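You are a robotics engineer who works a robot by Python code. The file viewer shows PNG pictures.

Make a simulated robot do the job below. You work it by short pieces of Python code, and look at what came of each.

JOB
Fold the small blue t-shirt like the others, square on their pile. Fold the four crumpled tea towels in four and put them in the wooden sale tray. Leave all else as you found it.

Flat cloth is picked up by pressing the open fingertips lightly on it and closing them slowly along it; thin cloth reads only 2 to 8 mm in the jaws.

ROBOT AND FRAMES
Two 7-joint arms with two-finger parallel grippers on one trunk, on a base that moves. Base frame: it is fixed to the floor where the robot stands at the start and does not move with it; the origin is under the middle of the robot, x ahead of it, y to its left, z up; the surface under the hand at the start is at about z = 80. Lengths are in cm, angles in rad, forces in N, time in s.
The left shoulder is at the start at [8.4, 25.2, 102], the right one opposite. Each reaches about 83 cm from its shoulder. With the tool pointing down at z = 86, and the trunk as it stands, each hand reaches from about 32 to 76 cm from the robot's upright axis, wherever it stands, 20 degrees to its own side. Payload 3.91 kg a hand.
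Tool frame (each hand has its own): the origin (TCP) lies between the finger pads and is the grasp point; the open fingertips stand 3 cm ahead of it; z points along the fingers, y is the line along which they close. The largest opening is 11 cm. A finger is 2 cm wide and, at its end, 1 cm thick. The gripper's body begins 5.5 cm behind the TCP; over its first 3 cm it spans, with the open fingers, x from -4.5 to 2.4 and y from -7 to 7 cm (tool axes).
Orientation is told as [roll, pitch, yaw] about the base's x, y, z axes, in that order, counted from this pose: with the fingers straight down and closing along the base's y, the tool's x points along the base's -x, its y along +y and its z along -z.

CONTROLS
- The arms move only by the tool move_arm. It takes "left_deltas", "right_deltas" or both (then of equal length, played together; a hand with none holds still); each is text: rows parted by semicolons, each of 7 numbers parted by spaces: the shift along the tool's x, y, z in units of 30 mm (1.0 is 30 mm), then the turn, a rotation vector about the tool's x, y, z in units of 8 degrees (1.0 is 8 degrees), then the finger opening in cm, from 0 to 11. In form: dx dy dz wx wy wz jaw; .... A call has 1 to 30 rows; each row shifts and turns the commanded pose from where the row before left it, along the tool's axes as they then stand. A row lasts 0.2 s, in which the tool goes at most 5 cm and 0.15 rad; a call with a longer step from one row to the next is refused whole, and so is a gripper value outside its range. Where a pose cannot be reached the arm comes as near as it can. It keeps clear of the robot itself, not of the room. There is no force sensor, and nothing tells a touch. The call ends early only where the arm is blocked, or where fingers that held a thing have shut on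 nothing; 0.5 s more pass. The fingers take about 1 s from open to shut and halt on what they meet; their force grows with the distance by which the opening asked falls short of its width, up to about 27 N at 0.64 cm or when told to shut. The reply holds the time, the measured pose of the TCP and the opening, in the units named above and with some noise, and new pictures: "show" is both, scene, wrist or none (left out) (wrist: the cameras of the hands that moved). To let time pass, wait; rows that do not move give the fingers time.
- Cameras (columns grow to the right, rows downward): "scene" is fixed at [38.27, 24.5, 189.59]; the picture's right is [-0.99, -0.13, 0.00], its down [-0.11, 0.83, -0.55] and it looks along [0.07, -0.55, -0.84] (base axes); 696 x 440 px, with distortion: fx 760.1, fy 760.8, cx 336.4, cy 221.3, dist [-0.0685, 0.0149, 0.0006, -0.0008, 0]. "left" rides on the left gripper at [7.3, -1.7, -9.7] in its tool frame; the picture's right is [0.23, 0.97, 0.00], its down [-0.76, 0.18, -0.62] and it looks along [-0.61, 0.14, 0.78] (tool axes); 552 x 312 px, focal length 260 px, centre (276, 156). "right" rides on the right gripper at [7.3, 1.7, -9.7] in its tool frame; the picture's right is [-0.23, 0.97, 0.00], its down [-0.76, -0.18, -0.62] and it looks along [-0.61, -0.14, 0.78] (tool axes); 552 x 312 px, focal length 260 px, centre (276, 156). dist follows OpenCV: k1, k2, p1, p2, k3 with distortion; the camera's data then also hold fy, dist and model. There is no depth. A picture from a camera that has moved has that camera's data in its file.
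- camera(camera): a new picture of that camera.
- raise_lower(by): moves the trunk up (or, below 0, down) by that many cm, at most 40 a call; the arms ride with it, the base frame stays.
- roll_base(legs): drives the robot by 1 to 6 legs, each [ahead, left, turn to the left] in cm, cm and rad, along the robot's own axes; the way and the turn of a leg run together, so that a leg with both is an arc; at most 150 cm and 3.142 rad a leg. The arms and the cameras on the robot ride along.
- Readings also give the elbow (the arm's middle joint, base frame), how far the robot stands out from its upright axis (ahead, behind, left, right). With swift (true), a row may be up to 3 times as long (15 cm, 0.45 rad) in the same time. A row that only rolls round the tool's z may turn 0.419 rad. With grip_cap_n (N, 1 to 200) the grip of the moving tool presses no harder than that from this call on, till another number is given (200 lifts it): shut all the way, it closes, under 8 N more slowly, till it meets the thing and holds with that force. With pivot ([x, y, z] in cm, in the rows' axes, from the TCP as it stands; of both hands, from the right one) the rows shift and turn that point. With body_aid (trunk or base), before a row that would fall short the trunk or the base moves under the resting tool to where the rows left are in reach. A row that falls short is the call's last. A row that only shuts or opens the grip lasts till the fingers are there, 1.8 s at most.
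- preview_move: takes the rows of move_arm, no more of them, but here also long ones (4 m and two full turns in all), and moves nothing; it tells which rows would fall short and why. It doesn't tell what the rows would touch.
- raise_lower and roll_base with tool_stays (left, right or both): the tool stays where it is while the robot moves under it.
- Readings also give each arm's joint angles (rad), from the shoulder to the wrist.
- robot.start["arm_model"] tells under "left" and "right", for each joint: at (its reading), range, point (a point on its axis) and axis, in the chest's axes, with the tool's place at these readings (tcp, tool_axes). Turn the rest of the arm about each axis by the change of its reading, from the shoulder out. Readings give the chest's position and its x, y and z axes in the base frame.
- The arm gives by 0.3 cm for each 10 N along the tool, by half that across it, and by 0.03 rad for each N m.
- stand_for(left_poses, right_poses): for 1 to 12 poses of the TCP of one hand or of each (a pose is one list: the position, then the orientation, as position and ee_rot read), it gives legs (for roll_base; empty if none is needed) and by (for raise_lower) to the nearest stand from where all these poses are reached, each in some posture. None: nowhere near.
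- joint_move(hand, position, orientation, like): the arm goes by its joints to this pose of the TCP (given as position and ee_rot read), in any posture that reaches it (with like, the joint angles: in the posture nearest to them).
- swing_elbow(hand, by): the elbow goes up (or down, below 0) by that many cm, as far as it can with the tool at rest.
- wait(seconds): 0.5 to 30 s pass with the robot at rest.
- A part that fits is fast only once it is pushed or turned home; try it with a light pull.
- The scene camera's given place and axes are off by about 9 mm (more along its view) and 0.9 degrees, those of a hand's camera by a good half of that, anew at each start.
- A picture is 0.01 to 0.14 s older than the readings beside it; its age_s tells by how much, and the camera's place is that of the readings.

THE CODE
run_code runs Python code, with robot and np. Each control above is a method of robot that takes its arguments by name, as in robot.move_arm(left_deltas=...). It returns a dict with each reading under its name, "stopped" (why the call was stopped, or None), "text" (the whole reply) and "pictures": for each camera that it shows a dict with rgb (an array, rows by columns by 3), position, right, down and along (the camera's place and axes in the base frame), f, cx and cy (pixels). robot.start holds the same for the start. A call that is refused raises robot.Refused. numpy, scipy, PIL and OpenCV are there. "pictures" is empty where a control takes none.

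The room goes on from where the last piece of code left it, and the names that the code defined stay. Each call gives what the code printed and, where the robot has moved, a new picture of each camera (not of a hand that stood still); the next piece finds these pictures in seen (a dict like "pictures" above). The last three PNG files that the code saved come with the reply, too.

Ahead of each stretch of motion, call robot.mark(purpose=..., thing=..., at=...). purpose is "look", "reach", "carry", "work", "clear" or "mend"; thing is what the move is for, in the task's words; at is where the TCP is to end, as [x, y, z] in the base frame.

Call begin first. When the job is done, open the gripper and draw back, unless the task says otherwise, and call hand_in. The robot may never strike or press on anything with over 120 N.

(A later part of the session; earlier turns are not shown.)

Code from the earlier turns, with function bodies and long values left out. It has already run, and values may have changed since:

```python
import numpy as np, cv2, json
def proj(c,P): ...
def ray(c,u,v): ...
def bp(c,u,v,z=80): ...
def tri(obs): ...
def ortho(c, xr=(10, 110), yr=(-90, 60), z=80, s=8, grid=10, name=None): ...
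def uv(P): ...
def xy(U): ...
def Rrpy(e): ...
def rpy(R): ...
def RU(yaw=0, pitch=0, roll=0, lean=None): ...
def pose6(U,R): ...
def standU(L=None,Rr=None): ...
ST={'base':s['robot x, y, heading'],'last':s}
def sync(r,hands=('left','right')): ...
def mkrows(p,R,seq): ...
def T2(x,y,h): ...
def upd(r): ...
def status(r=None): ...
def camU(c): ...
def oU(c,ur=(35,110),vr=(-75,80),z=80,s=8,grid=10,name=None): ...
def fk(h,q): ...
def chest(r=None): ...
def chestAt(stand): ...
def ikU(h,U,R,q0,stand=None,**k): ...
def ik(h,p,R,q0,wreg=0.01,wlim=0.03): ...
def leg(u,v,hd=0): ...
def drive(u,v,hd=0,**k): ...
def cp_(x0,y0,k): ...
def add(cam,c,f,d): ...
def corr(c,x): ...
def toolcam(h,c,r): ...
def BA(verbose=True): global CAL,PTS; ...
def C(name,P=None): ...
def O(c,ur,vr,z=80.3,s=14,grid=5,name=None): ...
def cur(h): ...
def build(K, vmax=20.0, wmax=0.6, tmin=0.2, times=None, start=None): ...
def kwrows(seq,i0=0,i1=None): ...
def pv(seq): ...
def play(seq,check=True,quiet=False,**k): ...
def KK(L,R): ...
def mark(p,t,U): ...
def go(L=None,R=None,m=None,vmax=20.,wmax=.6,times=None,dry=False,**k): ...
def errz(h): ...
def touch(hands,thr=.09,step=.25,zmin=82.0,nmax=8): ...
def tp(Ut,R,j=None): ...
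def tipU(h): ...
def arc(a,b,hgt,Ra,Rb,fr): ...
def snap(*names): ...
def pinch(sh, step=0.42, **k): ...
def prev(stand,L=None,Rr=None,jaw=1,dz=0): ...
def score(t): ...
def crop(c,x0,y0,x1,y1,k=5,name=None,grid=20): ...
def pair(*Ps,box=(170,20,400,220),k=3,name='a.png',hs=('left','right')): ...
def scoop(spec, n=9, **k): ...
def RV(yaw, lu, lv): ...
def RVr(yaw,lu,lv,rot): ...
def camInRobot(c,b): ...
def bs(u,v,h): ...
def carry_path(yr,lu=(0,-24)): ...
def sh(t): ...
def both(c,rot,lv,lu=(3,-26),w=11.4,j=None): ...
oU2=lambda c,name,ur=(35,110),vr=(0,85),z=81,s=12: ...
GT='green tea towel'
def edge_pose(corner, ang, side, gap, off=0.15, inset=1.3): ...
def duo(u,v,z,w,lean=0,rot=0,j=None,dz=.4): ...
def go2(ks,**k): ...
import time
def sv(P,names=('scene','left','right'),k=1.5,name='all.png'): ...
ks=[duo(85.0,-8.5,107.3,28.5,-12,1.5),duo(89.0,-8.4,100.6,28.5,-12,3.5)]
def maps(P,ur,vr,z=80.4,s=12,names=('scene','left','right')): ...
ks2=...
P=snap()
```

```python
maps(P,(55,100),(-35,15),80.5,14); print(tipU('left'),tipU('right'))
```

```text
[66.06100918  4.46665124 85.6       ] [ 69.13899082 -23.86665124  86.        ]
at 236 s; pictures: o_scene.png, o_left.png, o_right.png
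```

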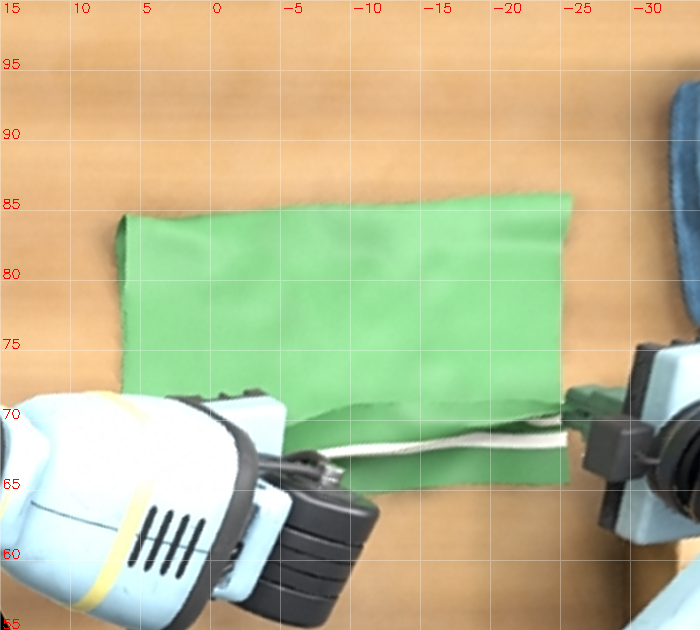

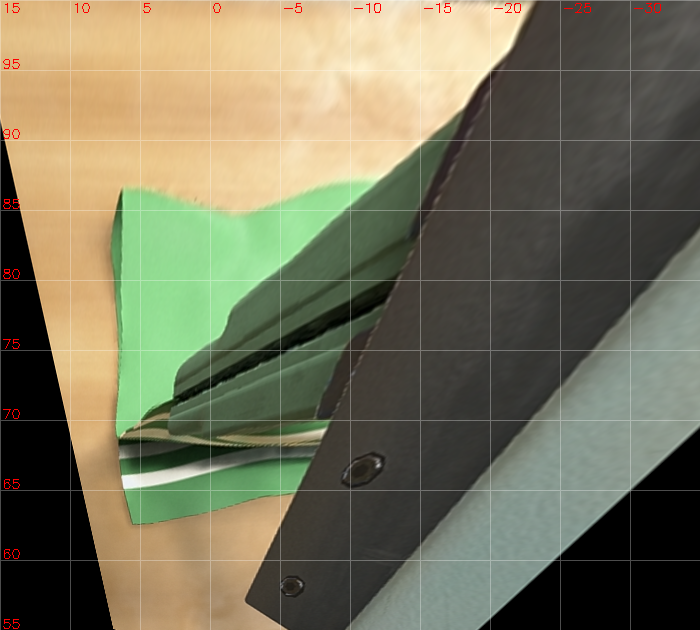

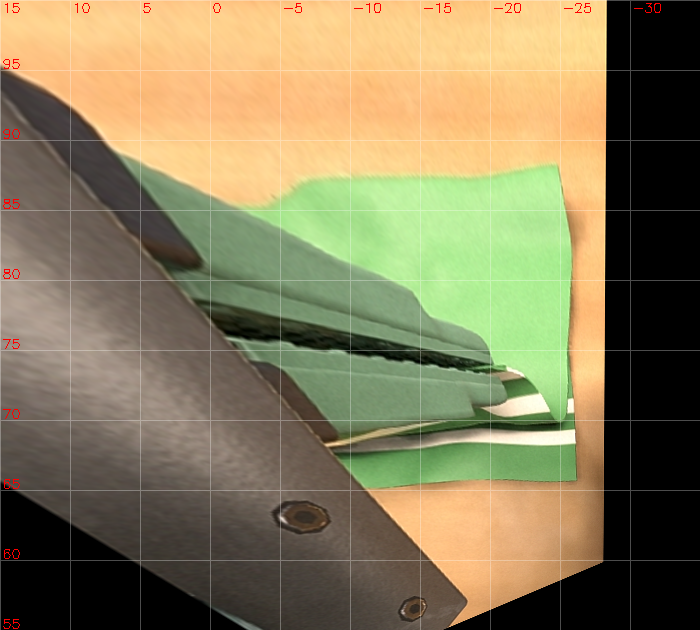

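```python
def hh(Lt,Rt,lean,j=None,rot=None):
    Lt=np.array(Lt,float);Rt=np.array(Rt,float)
    if rot is None: rot=np.degrees(np.arctan2(-(Lt[0]-Rt[0]),Lt[1]-Rt[1]))
    return tp(Lt,RVr(-90,lean,0,rot),j),tp(Rt,RVr(90,lean,0,rot),j)
k1=[hh((76,5.0,94.2),(78.6,-23.4,94.0),-25),hh((86.2,5.5,101.0),(88.3,-22.9,100.4),-15)]
k2=[hh((78.5,5.1,93.85),(80.65,-23.3,93.2),-20),hh((71.7,4.7,87.35),(74.9,-23.7,87.75),-25),hh((67.6,4.4,85.0),(70.8,-24,85.4),-28)]
go2(k1+k2,dry=True)
go2(k1,m=('mend',GT),vmax=[16,12])
go2(k2,m=('work',GT),vmax=[10,12,8])
P=snap();maps(P,(55,100),(-35,15),80.5,14); print(tipU('left'),tipU('right'))
```

```text
14 every row is in reach
rows 10
t 238.7 stopped None base [17.  -9.2] -0.0 chest [17.29, -16.24, 114.83] bow 26.6
  left [ 85.47   5.41 103.77] ypr [-85.8   0.1  14.8] open 0.2 err [ 0.04 -0.03 -0.13] 0.2 q [ 2.26  0.3  -1.73  1.03  1.61 -1.42 -0.77] elb [ 56.  23. 121.]
  right [ 87.62 -22.95 103.24] ypr [ 94.5   0.1 -15. ] open 0.28 err [ 0.09  0.01 -0.06] 0.3 q [ 2.21  0.24 -1.68  0.88  1.6  -1.41 -1.  ] elb [ 56. -39. 119.]
rows 13
t 241.8 stopped None base [17.  -9.2] -0.0 chest [17.31, -16.26, 114.77] bow 26.6
  left [66.26  4.17 87.69] ypr [-83.5   0.1  27.8] open 0.2 err [ 0.06 -0.07  0.04] 0.3 q [ 2.14  0.56 -2.    2.09  0.96 -1.29  0.23] elb [ 53.  32. 116.]
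  right [ 69.52 -24.2   88.05] ypr [ 96.5  -0.  -27.9] open 0.28 err [ 0.12 -0.04  0.  ] 0.1 q [ 2.08  0.69 -1.91  2.02  0.96 -1.15 -0.15] elb [ 51. -53. 114.]
[67.6  4.4 85. ] [ 70.8 -24.   85.4]
at 242 s; pictures: scene, right, left, o_scene.png, o_left.png, o_right.png
```

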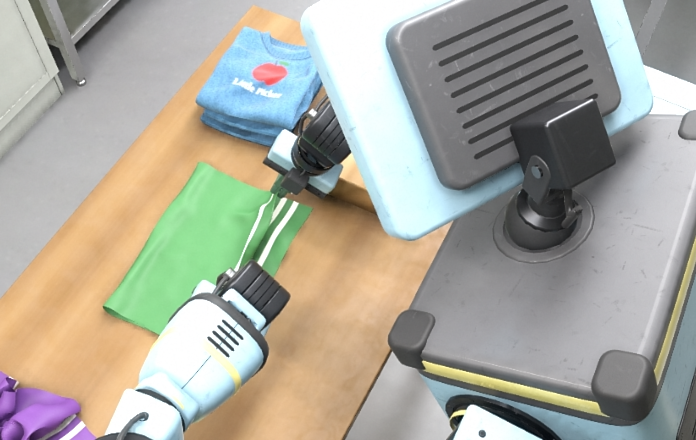

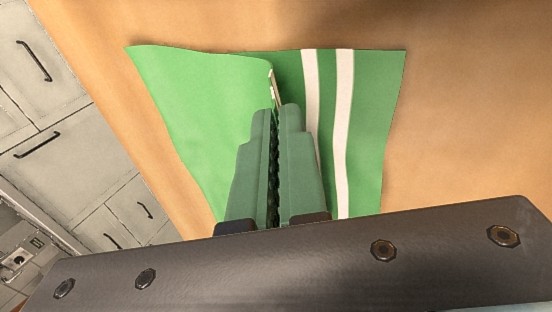

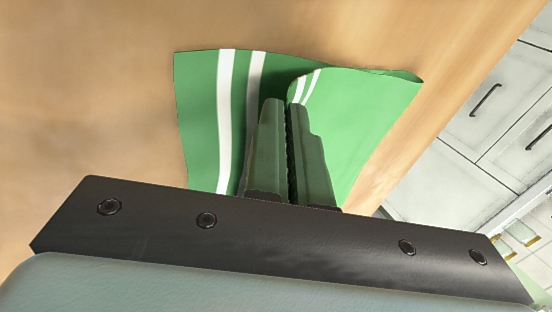

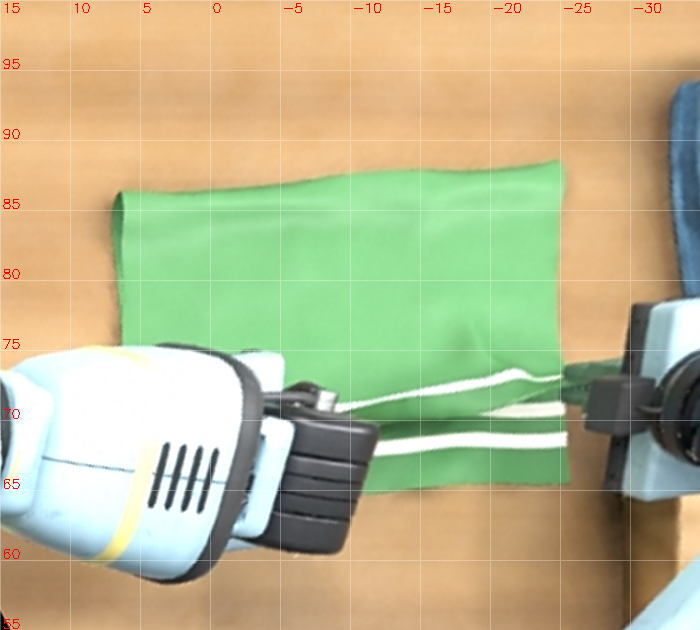

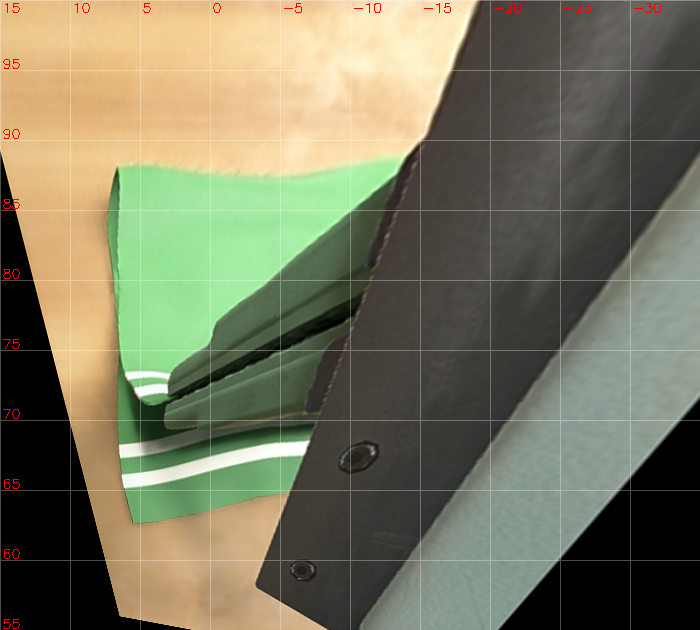

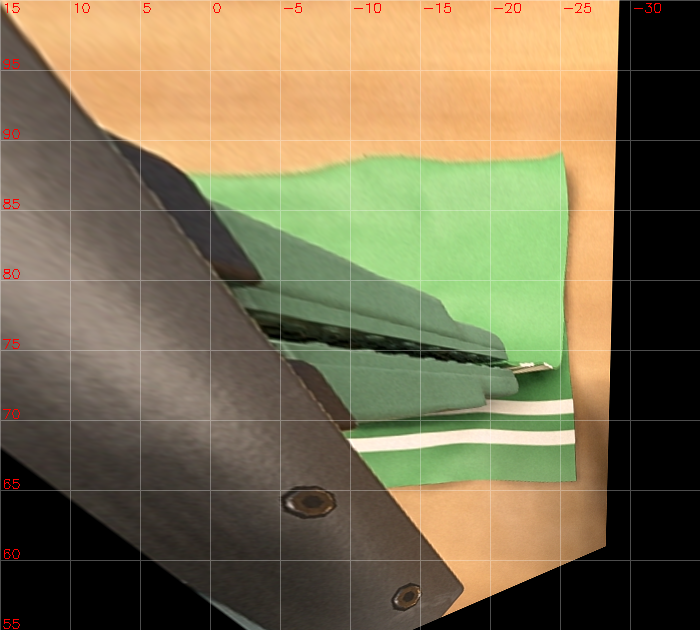

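```python
go2([hh((66.1,4.3,83.2),(69.1,-24.1,83.6),-26),hh((65.4,4.3,81.9),(68.3,-24.2,82.3),-24)],m=('work',GT),vmax=5)
go2([hh((65.1,4.3,82.0),(68.0,-24.2,82.4),-20,1.4),hh((64.6,4.3,82.4),(67.5,-24.2,82.8),-14,3.2)],m=('clear',GT),times=[.4,.4])
P=snap();maps(P,(55,100),(-35,15),80.5,14,names=('scene',)); sv(P,('left','right'),1.8)
```

```text
rows 4
t 243.4 stopped None base [17.  -9.2] -0.0 chest [17.31, -16.24, 114.77] bow 26.6
  left [64.21  4.19 84.58] ypr [-84.4   0.1  23.8] open 0.2 err [ 0.03  0.01 -0.06] 0.3 q [ 2.08  0.56 -2.01  2.1   0.95 -1.26  0.23] elb [ 53.  32. 114.]
  right [ 67.16 -24.34  85.02] ypr [ 96.1  -0.2 -24. ] open 0.28 err [ 0.07 -0.02 -0.02] 0.3 q [ 2.03  0.69 -1.93  2.04  0.95 -1.16 -0.13] elb [ 51. -53. 113.]
rows 4
t 244.7 stopped None base [17.  -9.2] -0.0 chest [17.3, -16.23, 114.77] bow 26.6
  left [63.98  4.28 85.25] ypr [-84.3  -0.1  14.1] open 3.19 err [ 0.1   0.05 -0.06] 0.2 q [ 2.09  0.58 -1.96  2.02  1.19 -1.23  0.07] elb [ 53.  32. 114.]
  right [ 66.92 -24.28  85.68] ypr [ 96.1  -0.1 -13.6] open 3.16 err [ 0.15 -0.01 -0.03] 0.5 q [ 2.06  0.66 -1.9   1.95  1.23 -1.19 -0.29] elb [ 52. -52. 114.]
at 245 s; pictures: scene, right, left, o_scene.png, left_v.png, right_v.png
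```

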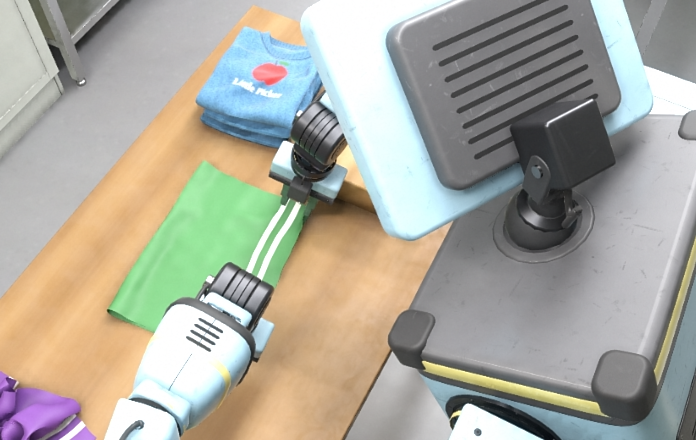

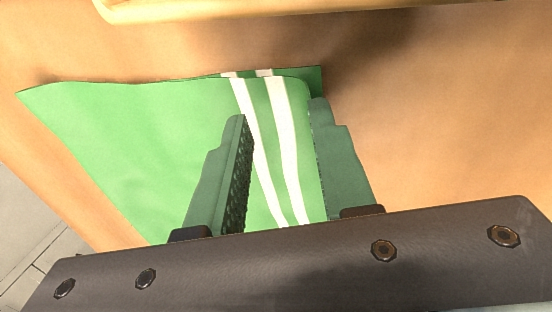

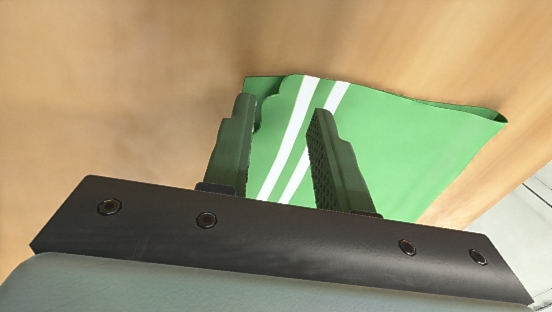

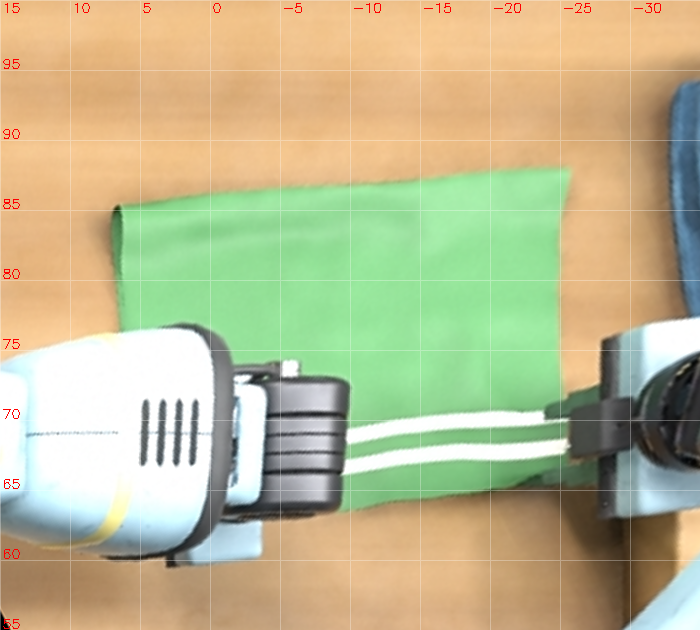

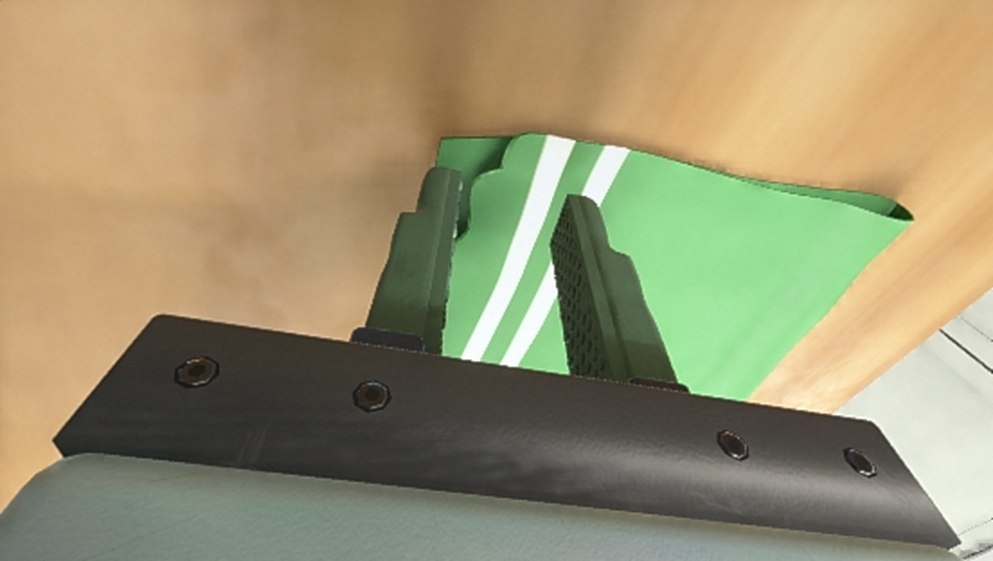

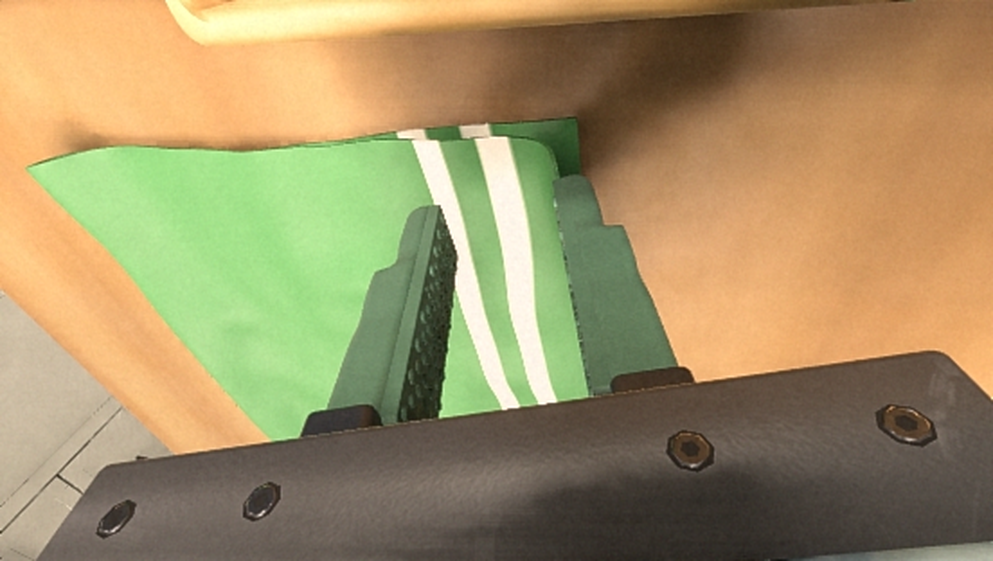

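```python
r=robot.camera(camera='scene'); print({k:v for k,v in r.items() if k not in('pictures','text')}); 
print(ST.keys()); print(robot.start['text'][:1500])
def cl(F,N,far,yF,yN,luF,luN,z=80.4,j=None,lv=0):
    # centre-line poses; returns (left,right)
    F=np.array(F,float);N=np.array(N,float);rot=np.degrees(np.arctan2(F[1]-N[1],F[0]-N[0]))
    zf=z+(.4 if far=='right' else 0);zn=z+(.4 if far=='left' else 0)
    a=tp([F[0],F[1],zf],RVr(yF,luF,lv,rot),j);b=tp([N[0],N[1],zn],RVr(yN,luN,lv,rot),j)
    return (a,b) if far=='left' else (b,a)
F=(84.2,-9.2);N=(66.4,-9.9)
res=[]
t0=time.time()
for far,stands in (('left',[(17,-9.2,0),(17,-5,-15),(18,5,-25),(18,15,-35),(18,-5,-30)]),):
  for st in stands:
    for yF,yN in((-179,0),(0,0),(0,179),(-179,179)):
      for luF,luN in((0,-10),(-12,-20)):
        hi=cl(F,N,far,yF,yN,luF,luN,88);lo=cl(F,N,far,yF,yN,luF,luN)
        u0=[cur(h) for h in('left','right')]
        t=prev(st,[(u0[0][0]+[0,0,8],u0[0][1]),hi[0],lo[0]],[(u0[1][0]+[0,0,8],u0[1][1]),hi[1],lo[1]])
        res.append((score(t),far,st,yF,yN,luF,luN,sh(t)[:200]))
res.sort(key=lambda a:a[0])
for a in res[:25]: print(a)
print(time.time()-t0)
```

```text
{'stopped': None, 'taken': ''}
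dict_keys(['base', 'last'])
clock: 0.0
left_position: [49.33, -5.1, 96.29]
left_ee_rot: [-0.002, 0.0, 0.007]
left_opening: 11.0
left_joint angles: [2.443, 0.061, -1.511, 1.412, 1.826, -1.682, 1.381]
left_elbow: [40.49, 24.21, 111.0]
right_position: [43.74, -40.3, 94.27]
right_ee_rot: [-0.001, 0.002, -0.003]
right_opening: 11.0
right_joint angles: [0.288, 2.072, 0.372, 1.984, 2.014, -1.4, 0.552]
right_elbow: [16.3, -53.89, 117.3]
trunk travel left (down, up): [-28.0, 23.4]
robot x, y, heading: [0.52, 0.17, 0.001]
stands out: [54.0, 32.0, 31.0, 62.0]
chest position: [6.73, -0.01, 103.18]
chest axes: [[0.8228, 0.0, -0.5683], [0.0, 1.0, 0.0], [0.5683, 0.0, 0.8228]]
(0, 'left', (17, -9.2, 0), -179, 0, -12, -20, 'every row is in reach')
(0, 'left', (17, -9.2, 0), 0, 0, -12, -20, 'every row is in reach')
(0, 'left', (17, -9.2, 0), 0, 179, -12, -20, 'every row is in reach')
(0, 'left', (17, -9.2, 0), -179, 179, -12, -20, 'every row is in reach')
(0, 'left', (17, -5, -15), -179, 0, 0, -10, 'every row is in reach')
(0, 'left', (17, -5, -15), -179, 0, -12, -20, 'every row is in reach')
(0, 'left', (17, -5, -15), 0, 0, 0, -10, 'every row is in reach')
(0, 'left', (17, -5, -15), 0, 0, -12, -20, 'every row is in reach')
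(0, 'left', (17, -5, -15), 0, 179, 0, -10, 'every row is in reach')
(0, 'left', (17, -5, -15), 0, 179, -12, -20, 'every row is in reach')
(0, 'left', (17, -5, -15), -179, 179, 0, -10, 'every row is in reach')
(0, 'left', (17, -5, -15), -179, 179, -12, -20, 'every row is in reach')
(0, 'left', (18, 5, -25), -179, 0, 0, -10, 'every row is in reach')
(0, 'left', (18, 5, -25), -179, 0, -12, -20, 'every row is in reach')
(0, 'left', (18, 5, -25), 0, 0, 0, -10, 'every row is in reach')
(0, 'left', (18, 5, -25), 0, 0, -12, -20, 'every row is in reach')
(0, 'left', (18, 5, -25), 0, 179, 0, -10, 'every row is in reach')
(0, 'left', (18, 5, -25), 0, 179, -12, -20, 'every row is in reach')
(0, 'left', (18, 5, -25), -179, 179, 0, -10, 'every row is in reach')
(0, 'left', (18, 5, -25), -179, 179, -12, -20, 'every row is in reach')
(0, 'left', (18, 15, -35), -179, 0, 0, -10, 'every row is in reach')
(0, 'left', (18, 15, -35), -179, 0, -12, -20, 'every row is in reach')
(0, 'left', (18, 15, -35), 0, 0, 0, -10, 'every row is in reach')
(0, 'left', (18, 15, -35), 0, 0, -12, -20, 'every row is in reach')
(0, 'left', (18, 15, -35), 0, 179, 0, -10, 'every row is in reach')
7.394472122192383
at 245 s; pictures: scene
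```

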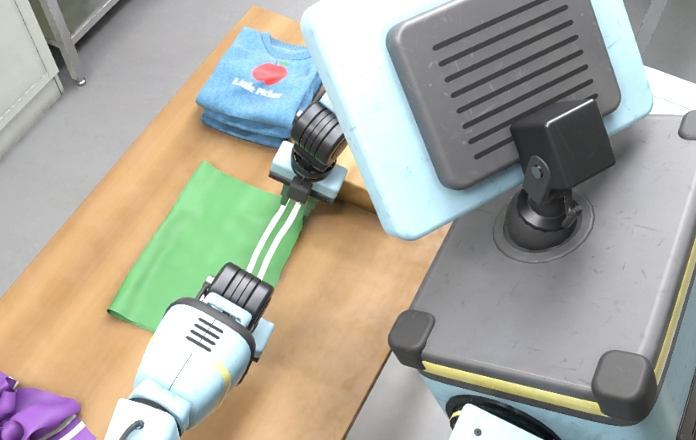

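```python
for yF,yN in((-179,0),):
  for luF in(0,-4,-8):
    for luN in(0,-5,-10,-15,-20):
        hi=cl(F,N,'left',yF,yN,luF,luN,88);lo=cl(F,N,'left',yF,yN,luF,luN);up=cl(F,N,'left',yF,yN,luF,luN,100)
        u0=[cur(h) for h in('left','right')]
        t=prev(None,[(u0[0][0]+[0,0,8],u0[0][1]),hi[0],lo[0],up[0]],[(u0[1][0]+[0,0,8],u0[1][1]),hi[1],lo[1],up[1]])
        print(luF,luN,sh(t)[:230])
```

```text
0 0 left hand would fall short: row 2, 3, 4 (row 2: the arm is stretched; short by 1.4 cm and 0.087 rad) | right hand would fall short: row 4 (row 4: the arm would meet the other arm; short by 13.6 cm and 0.0 rad)
0 -5 left hand would fall short: row 2, 3, 4 (row 2: the arm is stretched; short by 1.4 cm and 0.087 rad) | right hand would fall short: row 4 (row 4: the arm would meet the other arm; short by 4.1 cm and 0.0 rad)
0 -10 left hand would fall short: row 2, 3, 4 (row 2: the arm is stretched; short by 1.4 cm and 0.087 rad)
0 -15 left hand would fall short: row 2, 3, 4 (row 2: the arm is stretched; short by 1.4 cm and 0.087 rad)
0 -20 left hand would fall short: row 2, 3, 4 (row 2: the arm is stretched; short by 1.4 cm and 0.087 rad)
-4 0 left hand would fall short: row 2, 3, 4 (row 2: the arm is stretched; short by 0.5 cm and 0.035 rad) | right hand would fall short: row 4 (row 4: the arm would meet the other arm; short by 16.1 cm and 0.0 rad)
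-4 -5 left hand would fall short: row 3, 4 (row 3: the arm would meet the robot's body; short by 7.6 cm and 0.017 rad) | right hand would fall short: row 4 (row 4: the arm would meet the other arm; short by 2.3 cm and 0.0 rad)
-4 -10 left hand would fall short: row 3, 4 (row 3: the arm would meet the robot's body; short by 7.6 cm and 0.017 rad)
-4 -15 left hand would fall short: row 3, 4 (row 3: the arm would meet the robot's body; short by 7.6 cm and 0.017 rad)
-4 -20 left hand would fall short: row 3, 4 (row 3: the arm would meet the robot's body; short by 7.6 cm and 0.017 rad)
-8 0 left hand would fall short: row 3, 4 (row 3: the arm would meet the other arm; short by 3.1 cm and 0.0 rad)
-8 -5 every row is in reach
-8 -10 every row is in reach
-8 -15 every row is in reach
-8 -20 every row is in reach
at 245 s; pictures: scene
```

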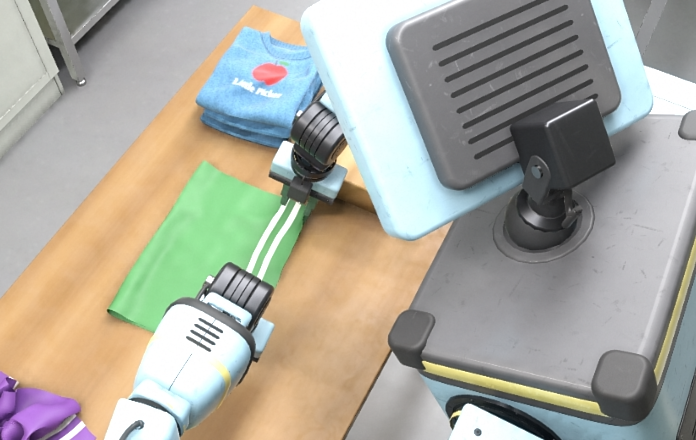

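```python
k0=hh((62.8,4.3,85.5),(65.7,-24.2,85.9),-14,3.6)
hi=cl(F,N,'left',-180,0,-9,-12,89,3.6)
midL=tp((74,0,91),RVr(-135,-12,0,4),3.6);midR=tp((64.5,-19,90),RVr(50,-13,0,4),3.6)
go2([k0,(midL,midR),hi],dry=True)
mark('clear',GT,k0[0][0])
go2([k0,(midL,midR),hi],m=('reach',GT),vmax=[9,18,18],wmax=.7)
P=snap();maps(P,(55,100),(-35,15),80.5,14)
```

```text
16 every row is in reach
rows 15
t 248.4 stopped None base [17.  -9.2] -0.0 chest [17.29, -16.24, 114.81] bow 26.6
  left [83.81 -9.21 91.89] ypr [-1.777e+02  8.900e+00  1.000e-01] open 3.61 err [ 0.08  0.01 -0.07] 0.2 q [ 2.04 -0.12 -1.77  0.63  1.63 -1.35 -2.34] elb [ 56.   9. 114.]
  right [65.85 -9.96 92.31] ypr [  2.2 -11.9   0.1] open 3.58 err [ 0.07 -0.03 -0.02] 0.1 q [ 2.06  0.27 -1.69  1.77  1.36 -1.43  1.48] elb [ 57. -40. 114.]
at 248 s; pictures: scene, right, left, o_scene.png, o_left.png, o_right.png
```

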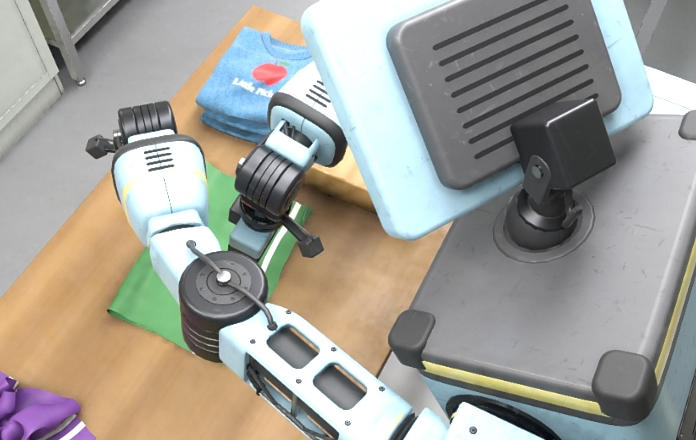

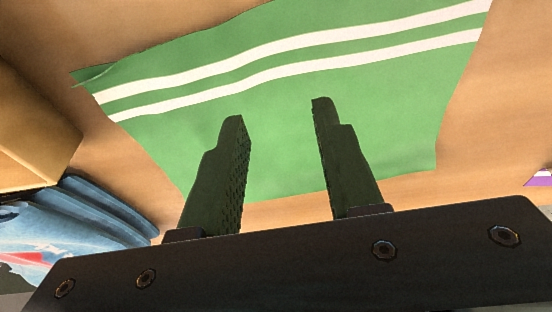

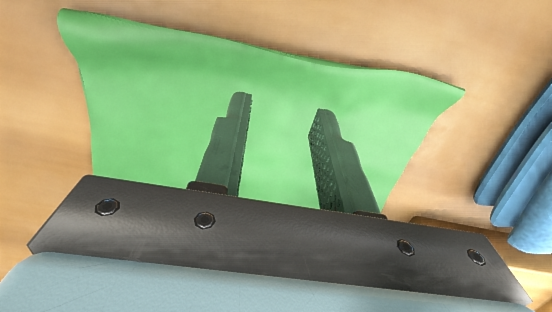

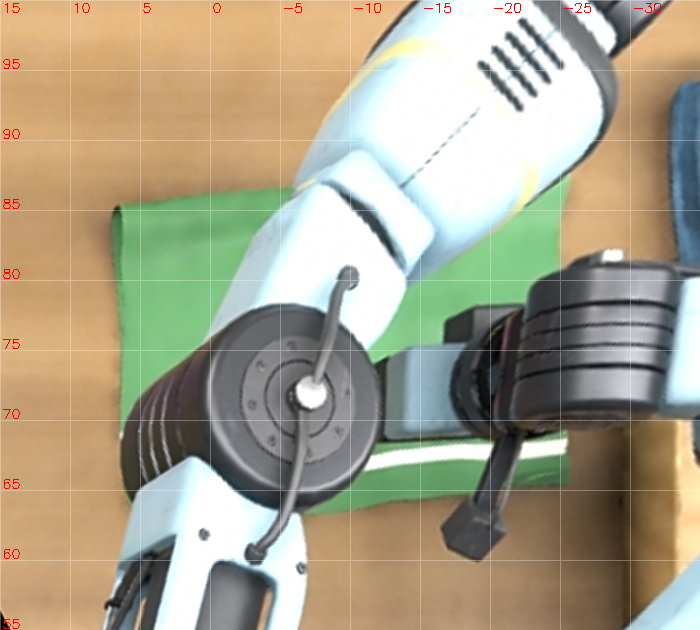

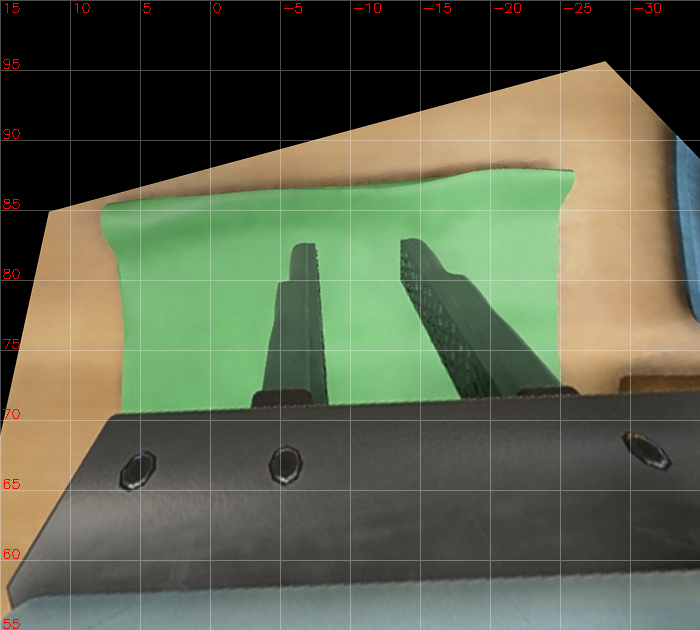

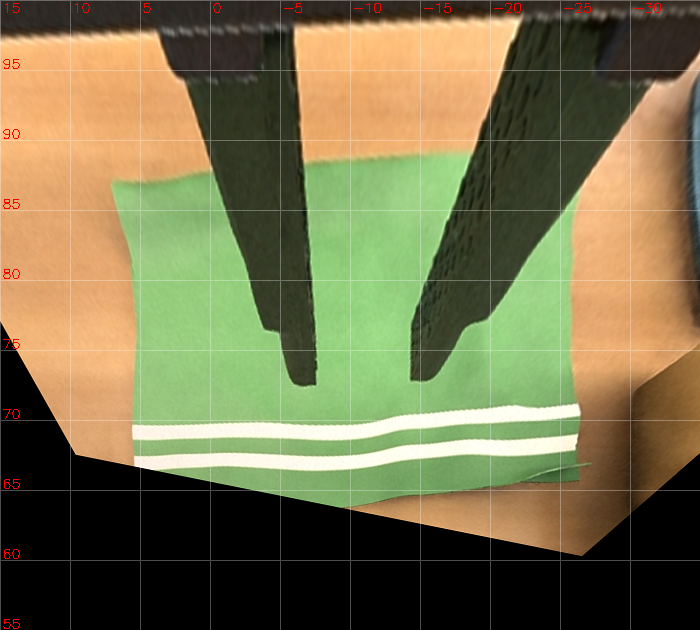

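```python
crop(P['right'],50,30,200,140,6,'c1.png'); crop(P['scene'],160,310,230,370,10,'c2.png'); crop(P['scene'],270,180,340,250,10,'c3.png')
```

```text
at 248 s; pictures: c1.png, c2.png, c3.png
```

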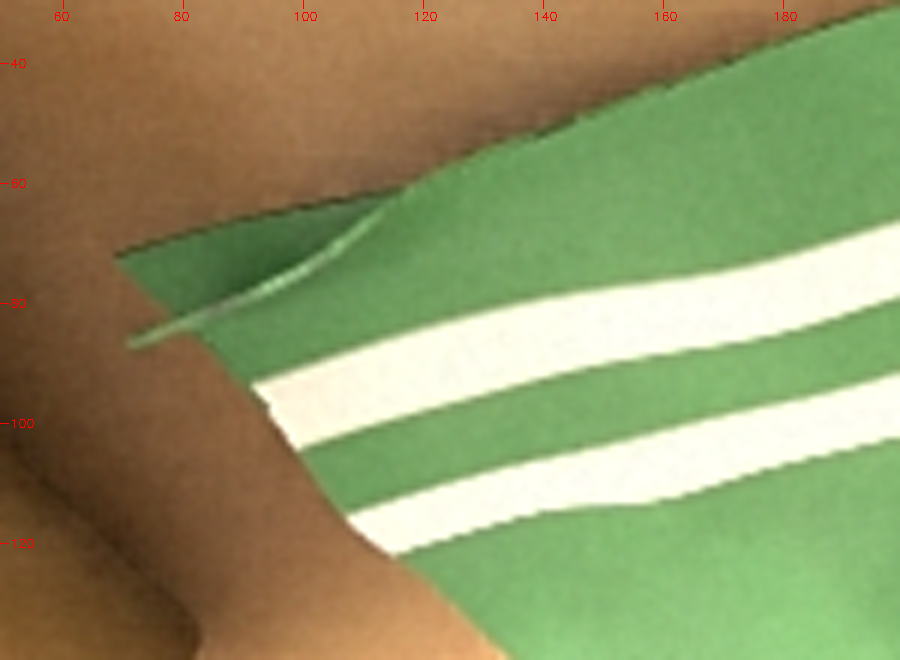

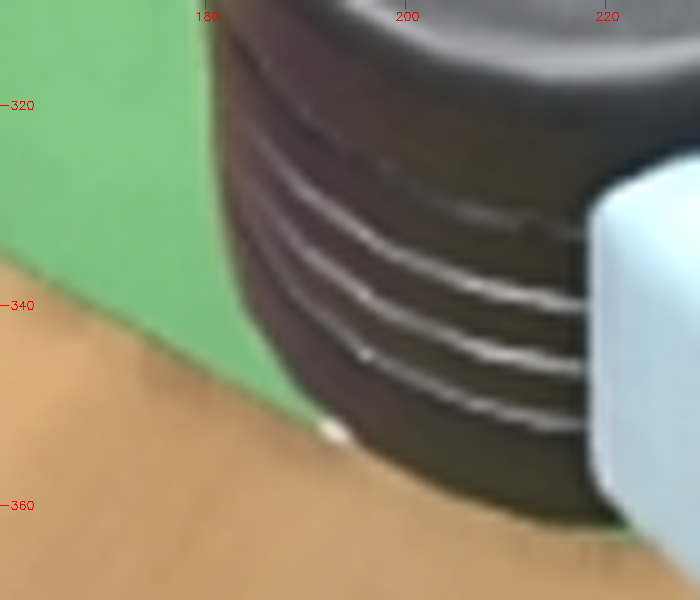

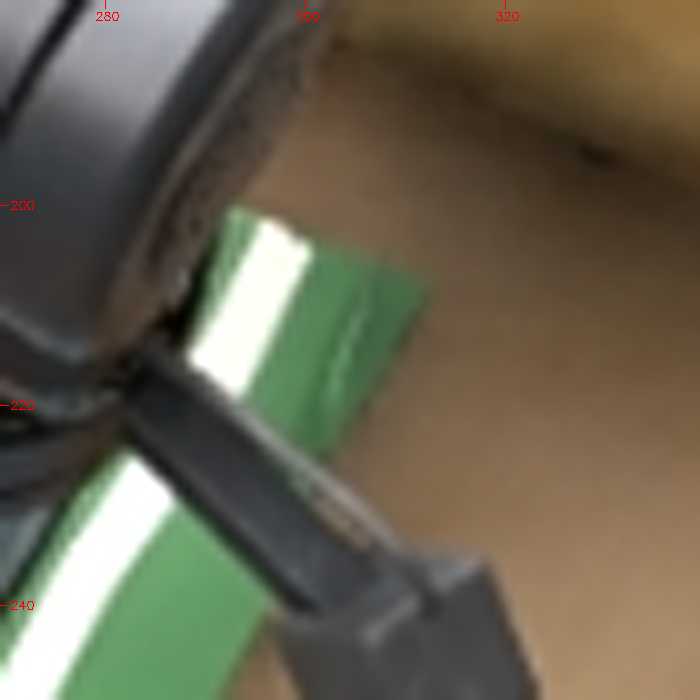

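```python
F=(84.0,-9.15);N=(66.7,-10.2)
go2([cl(F,N,'left',-180,0,-9,-12,82,3.6),cl(F,N,'left',-180,0,-9,-12,80.65,3.6)],m=('reach',GT),vmax=[12,4])
touch(['left','right'],thr=.1,step=.15,zmin=82.7)
status();print(tipU('left'),tipU('right'))
```

```text
rows 5
t 249.7 stopped None base [17.  -9.2] -0.0 chest [17.33, -16.28, 114.68] bow 26.7
  left [83.59 -9.17 83.48] ypr [-176.6    8.8    0. ] open 3.61 err [ 0.05  0.01 -0.13] 0.2 q [ 1.89 -0.18 -1.78  0.5   1.56 -1.24 -2.37] elb [ 55.   7. 108.]
  right [ 66.18 -10.25  83.97] ypr [  3.4 -11.8   0.1] open 3.58 err [ 0.1  -0.01 -0.01] 0.2 q [ 1.94  0.26 -1.79  1.71  1.23 -1.32  1.47] elb [ 56. -40. 110.]
{'left': (np.float64(83.46), np.float64(-0.02)), 'right': (np.float64(83.83), np.float64(-0.02))}
{'left': (np.float64(83.31), np.float64(0.12)), 'right': (np.float64(83.68), np.float64(0.08))}
{'left': (np.float64(83.31), np.float64(0.12)), 'right': (np.float64(83.61), np.float64(0.14))}
t 251.2 stopped None base [17.  -9.2] -0.0 chest [17.27, -16.24, 114.69] bow 26.6
  left [83.59 -9.15 83.43] ypr [-176.6    8.9    0. ] open 3.61 err [0.06 0.03 0.12] 0.1 q [ 1.89 -0.18 -1.78  0.49  1.55 -1.24 -2.37] elb [ 55.   7. 109.]
  right [ 66.17 -10.25  83.75] ypr [  3.4 -11.9   0. ] open 3.58 err [ 0.09 -0.02  0.14] 0.2 q [ 1.93  0.26 -1.79  1.7   1.22 -1.31  1.47] elb [ 56. -40. 110.]
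[84.   -9.15 80.35] [ 66.7   -10.2    80.675]
at 251 s; pictures: scene, right, left
```

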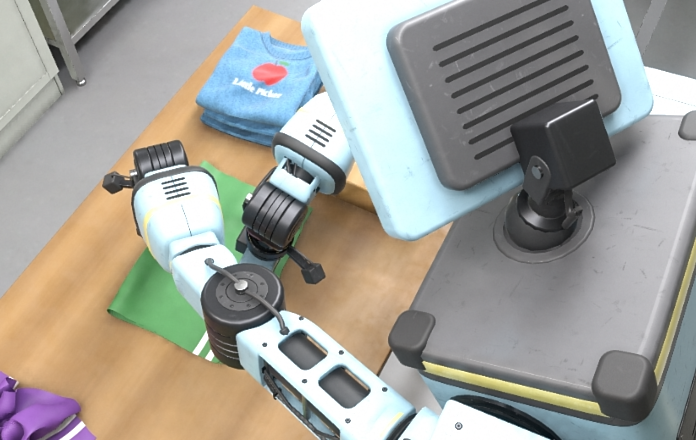

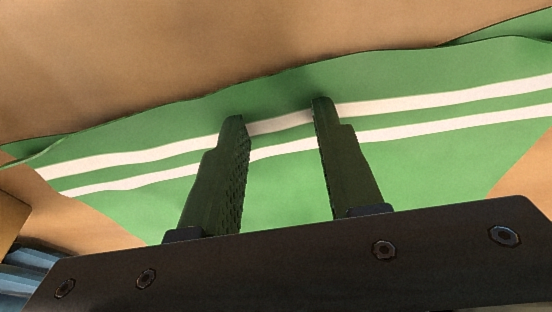

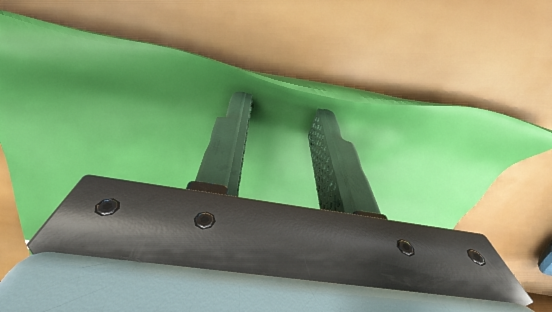

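```python
pinch({'left':None,'right':None},step=.42)
P=snap();sv(P,('left','right'),1.8)
```

```text
rows 9
t 255.0 stopped None base [17.  -9.2] -0.0 chest [17.27, -16.24, 114.69] bow 26.6
  left [83.55 -9.21 83.43] ypr [-176.6    9.1    0. ] open 0.22 err [ 0.02 -0.03  0.12] 0.1 q [ 1.89 -0.18 -1.78  0.51  1.55 -1.24 -2.36] elb [ 55.   7. 108.]
  right [ 66.14 -10.23  83.76] ypr [  3.5 -12.1  -0.1] open 0.5 err [0.06 0.   0.15] 0.1 q [ 1.93  0.26 -1.79  1.71  1.22 -1.32  1.47] elb [ 56. -40. 110.]
at 255 s; pictures: scene, right, left, left_v.png, right_v.png
```

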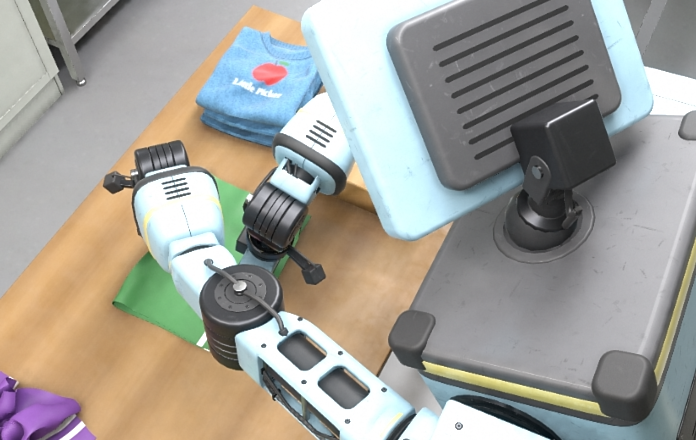

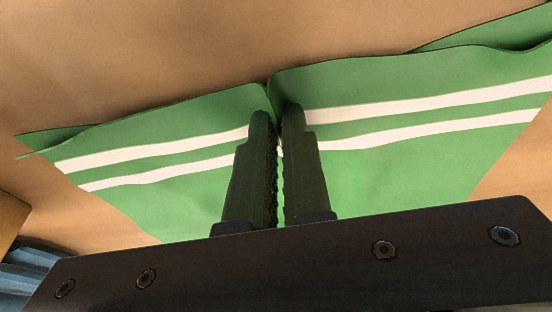

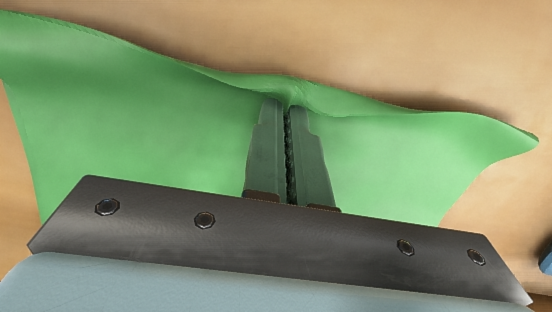

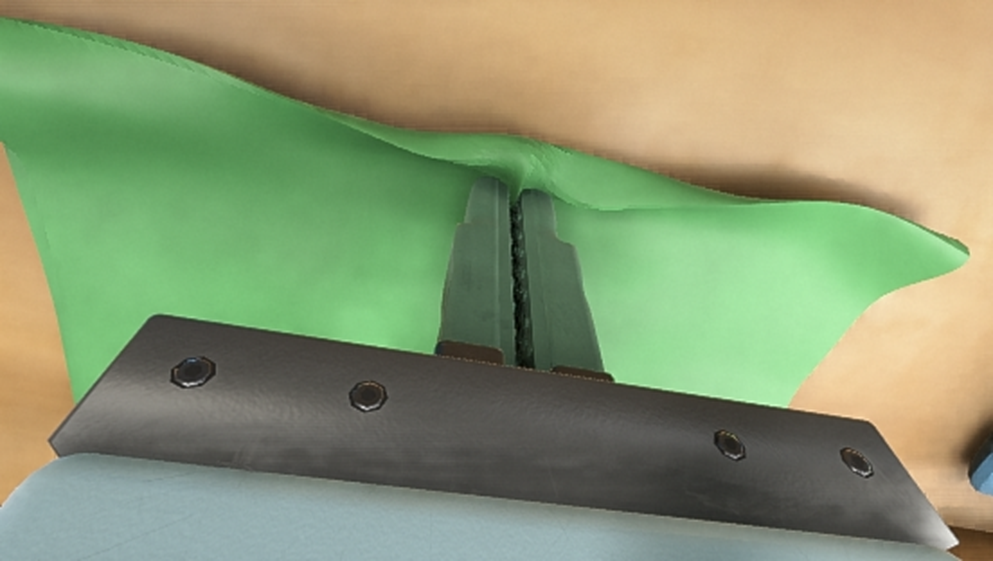

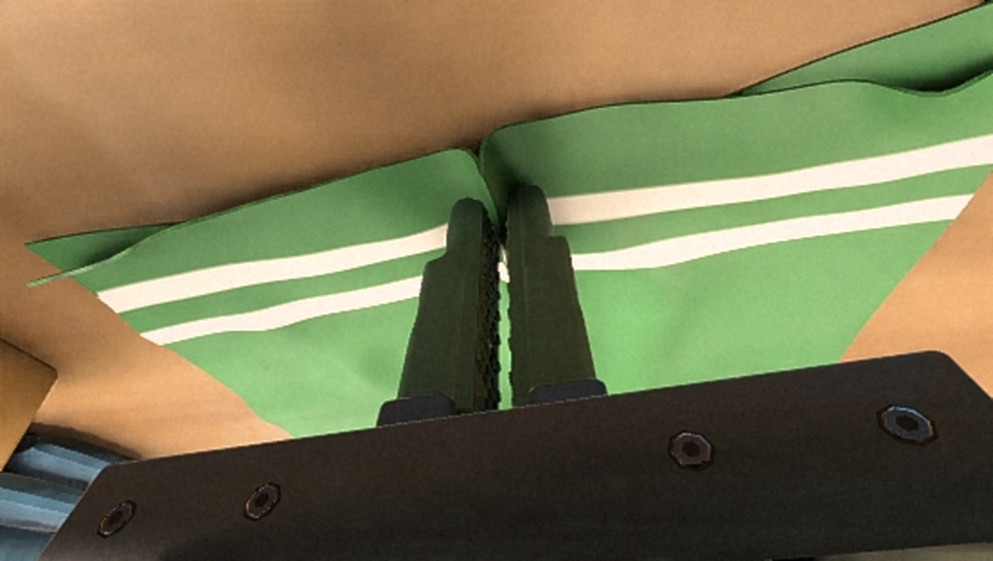

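```python
go2([cl((84.1,-9.15),(66.6,-10.2),'left',-180,0,-10,-12,86),cl((84.0,-9.15),(66.3,-10.2),'left',-180,0,-12,-14,99.5)],m=('work',GT),vmax=[7,11])
P=snap();sv(P,k=1.8)
```

```text
rows 11
t 257.8 stopped None base [17.  -9.2] -0.0 chest [17.26, -16.23, 114.85] bow 26.5
  left [ 83.46  -9.23 102.38] ypr [-1.767e+02  1.180e+01 -1.000e-01] open 0.22 err [ 0.08 -0.05 -0.05] 0.2 q [ 2.23 -0.08 -1.75  0.73  1.69 -1.45 -2.28] elb [ 56.  10. 120.]
  right [ 65.75 -10.31 102.76] ypr [  3.4 -13.7   0. ] open 0.5 err [ 0.17 -0.06 -0.05] 0.3 q [ 2.22  0.29 -1.57  1.78  1.52 -1.56  1.43] elb [ 56. -41. 120.]
at 258 s; pictures: scene, right, left, scene_v.png, left_v.png, right_v.png
```

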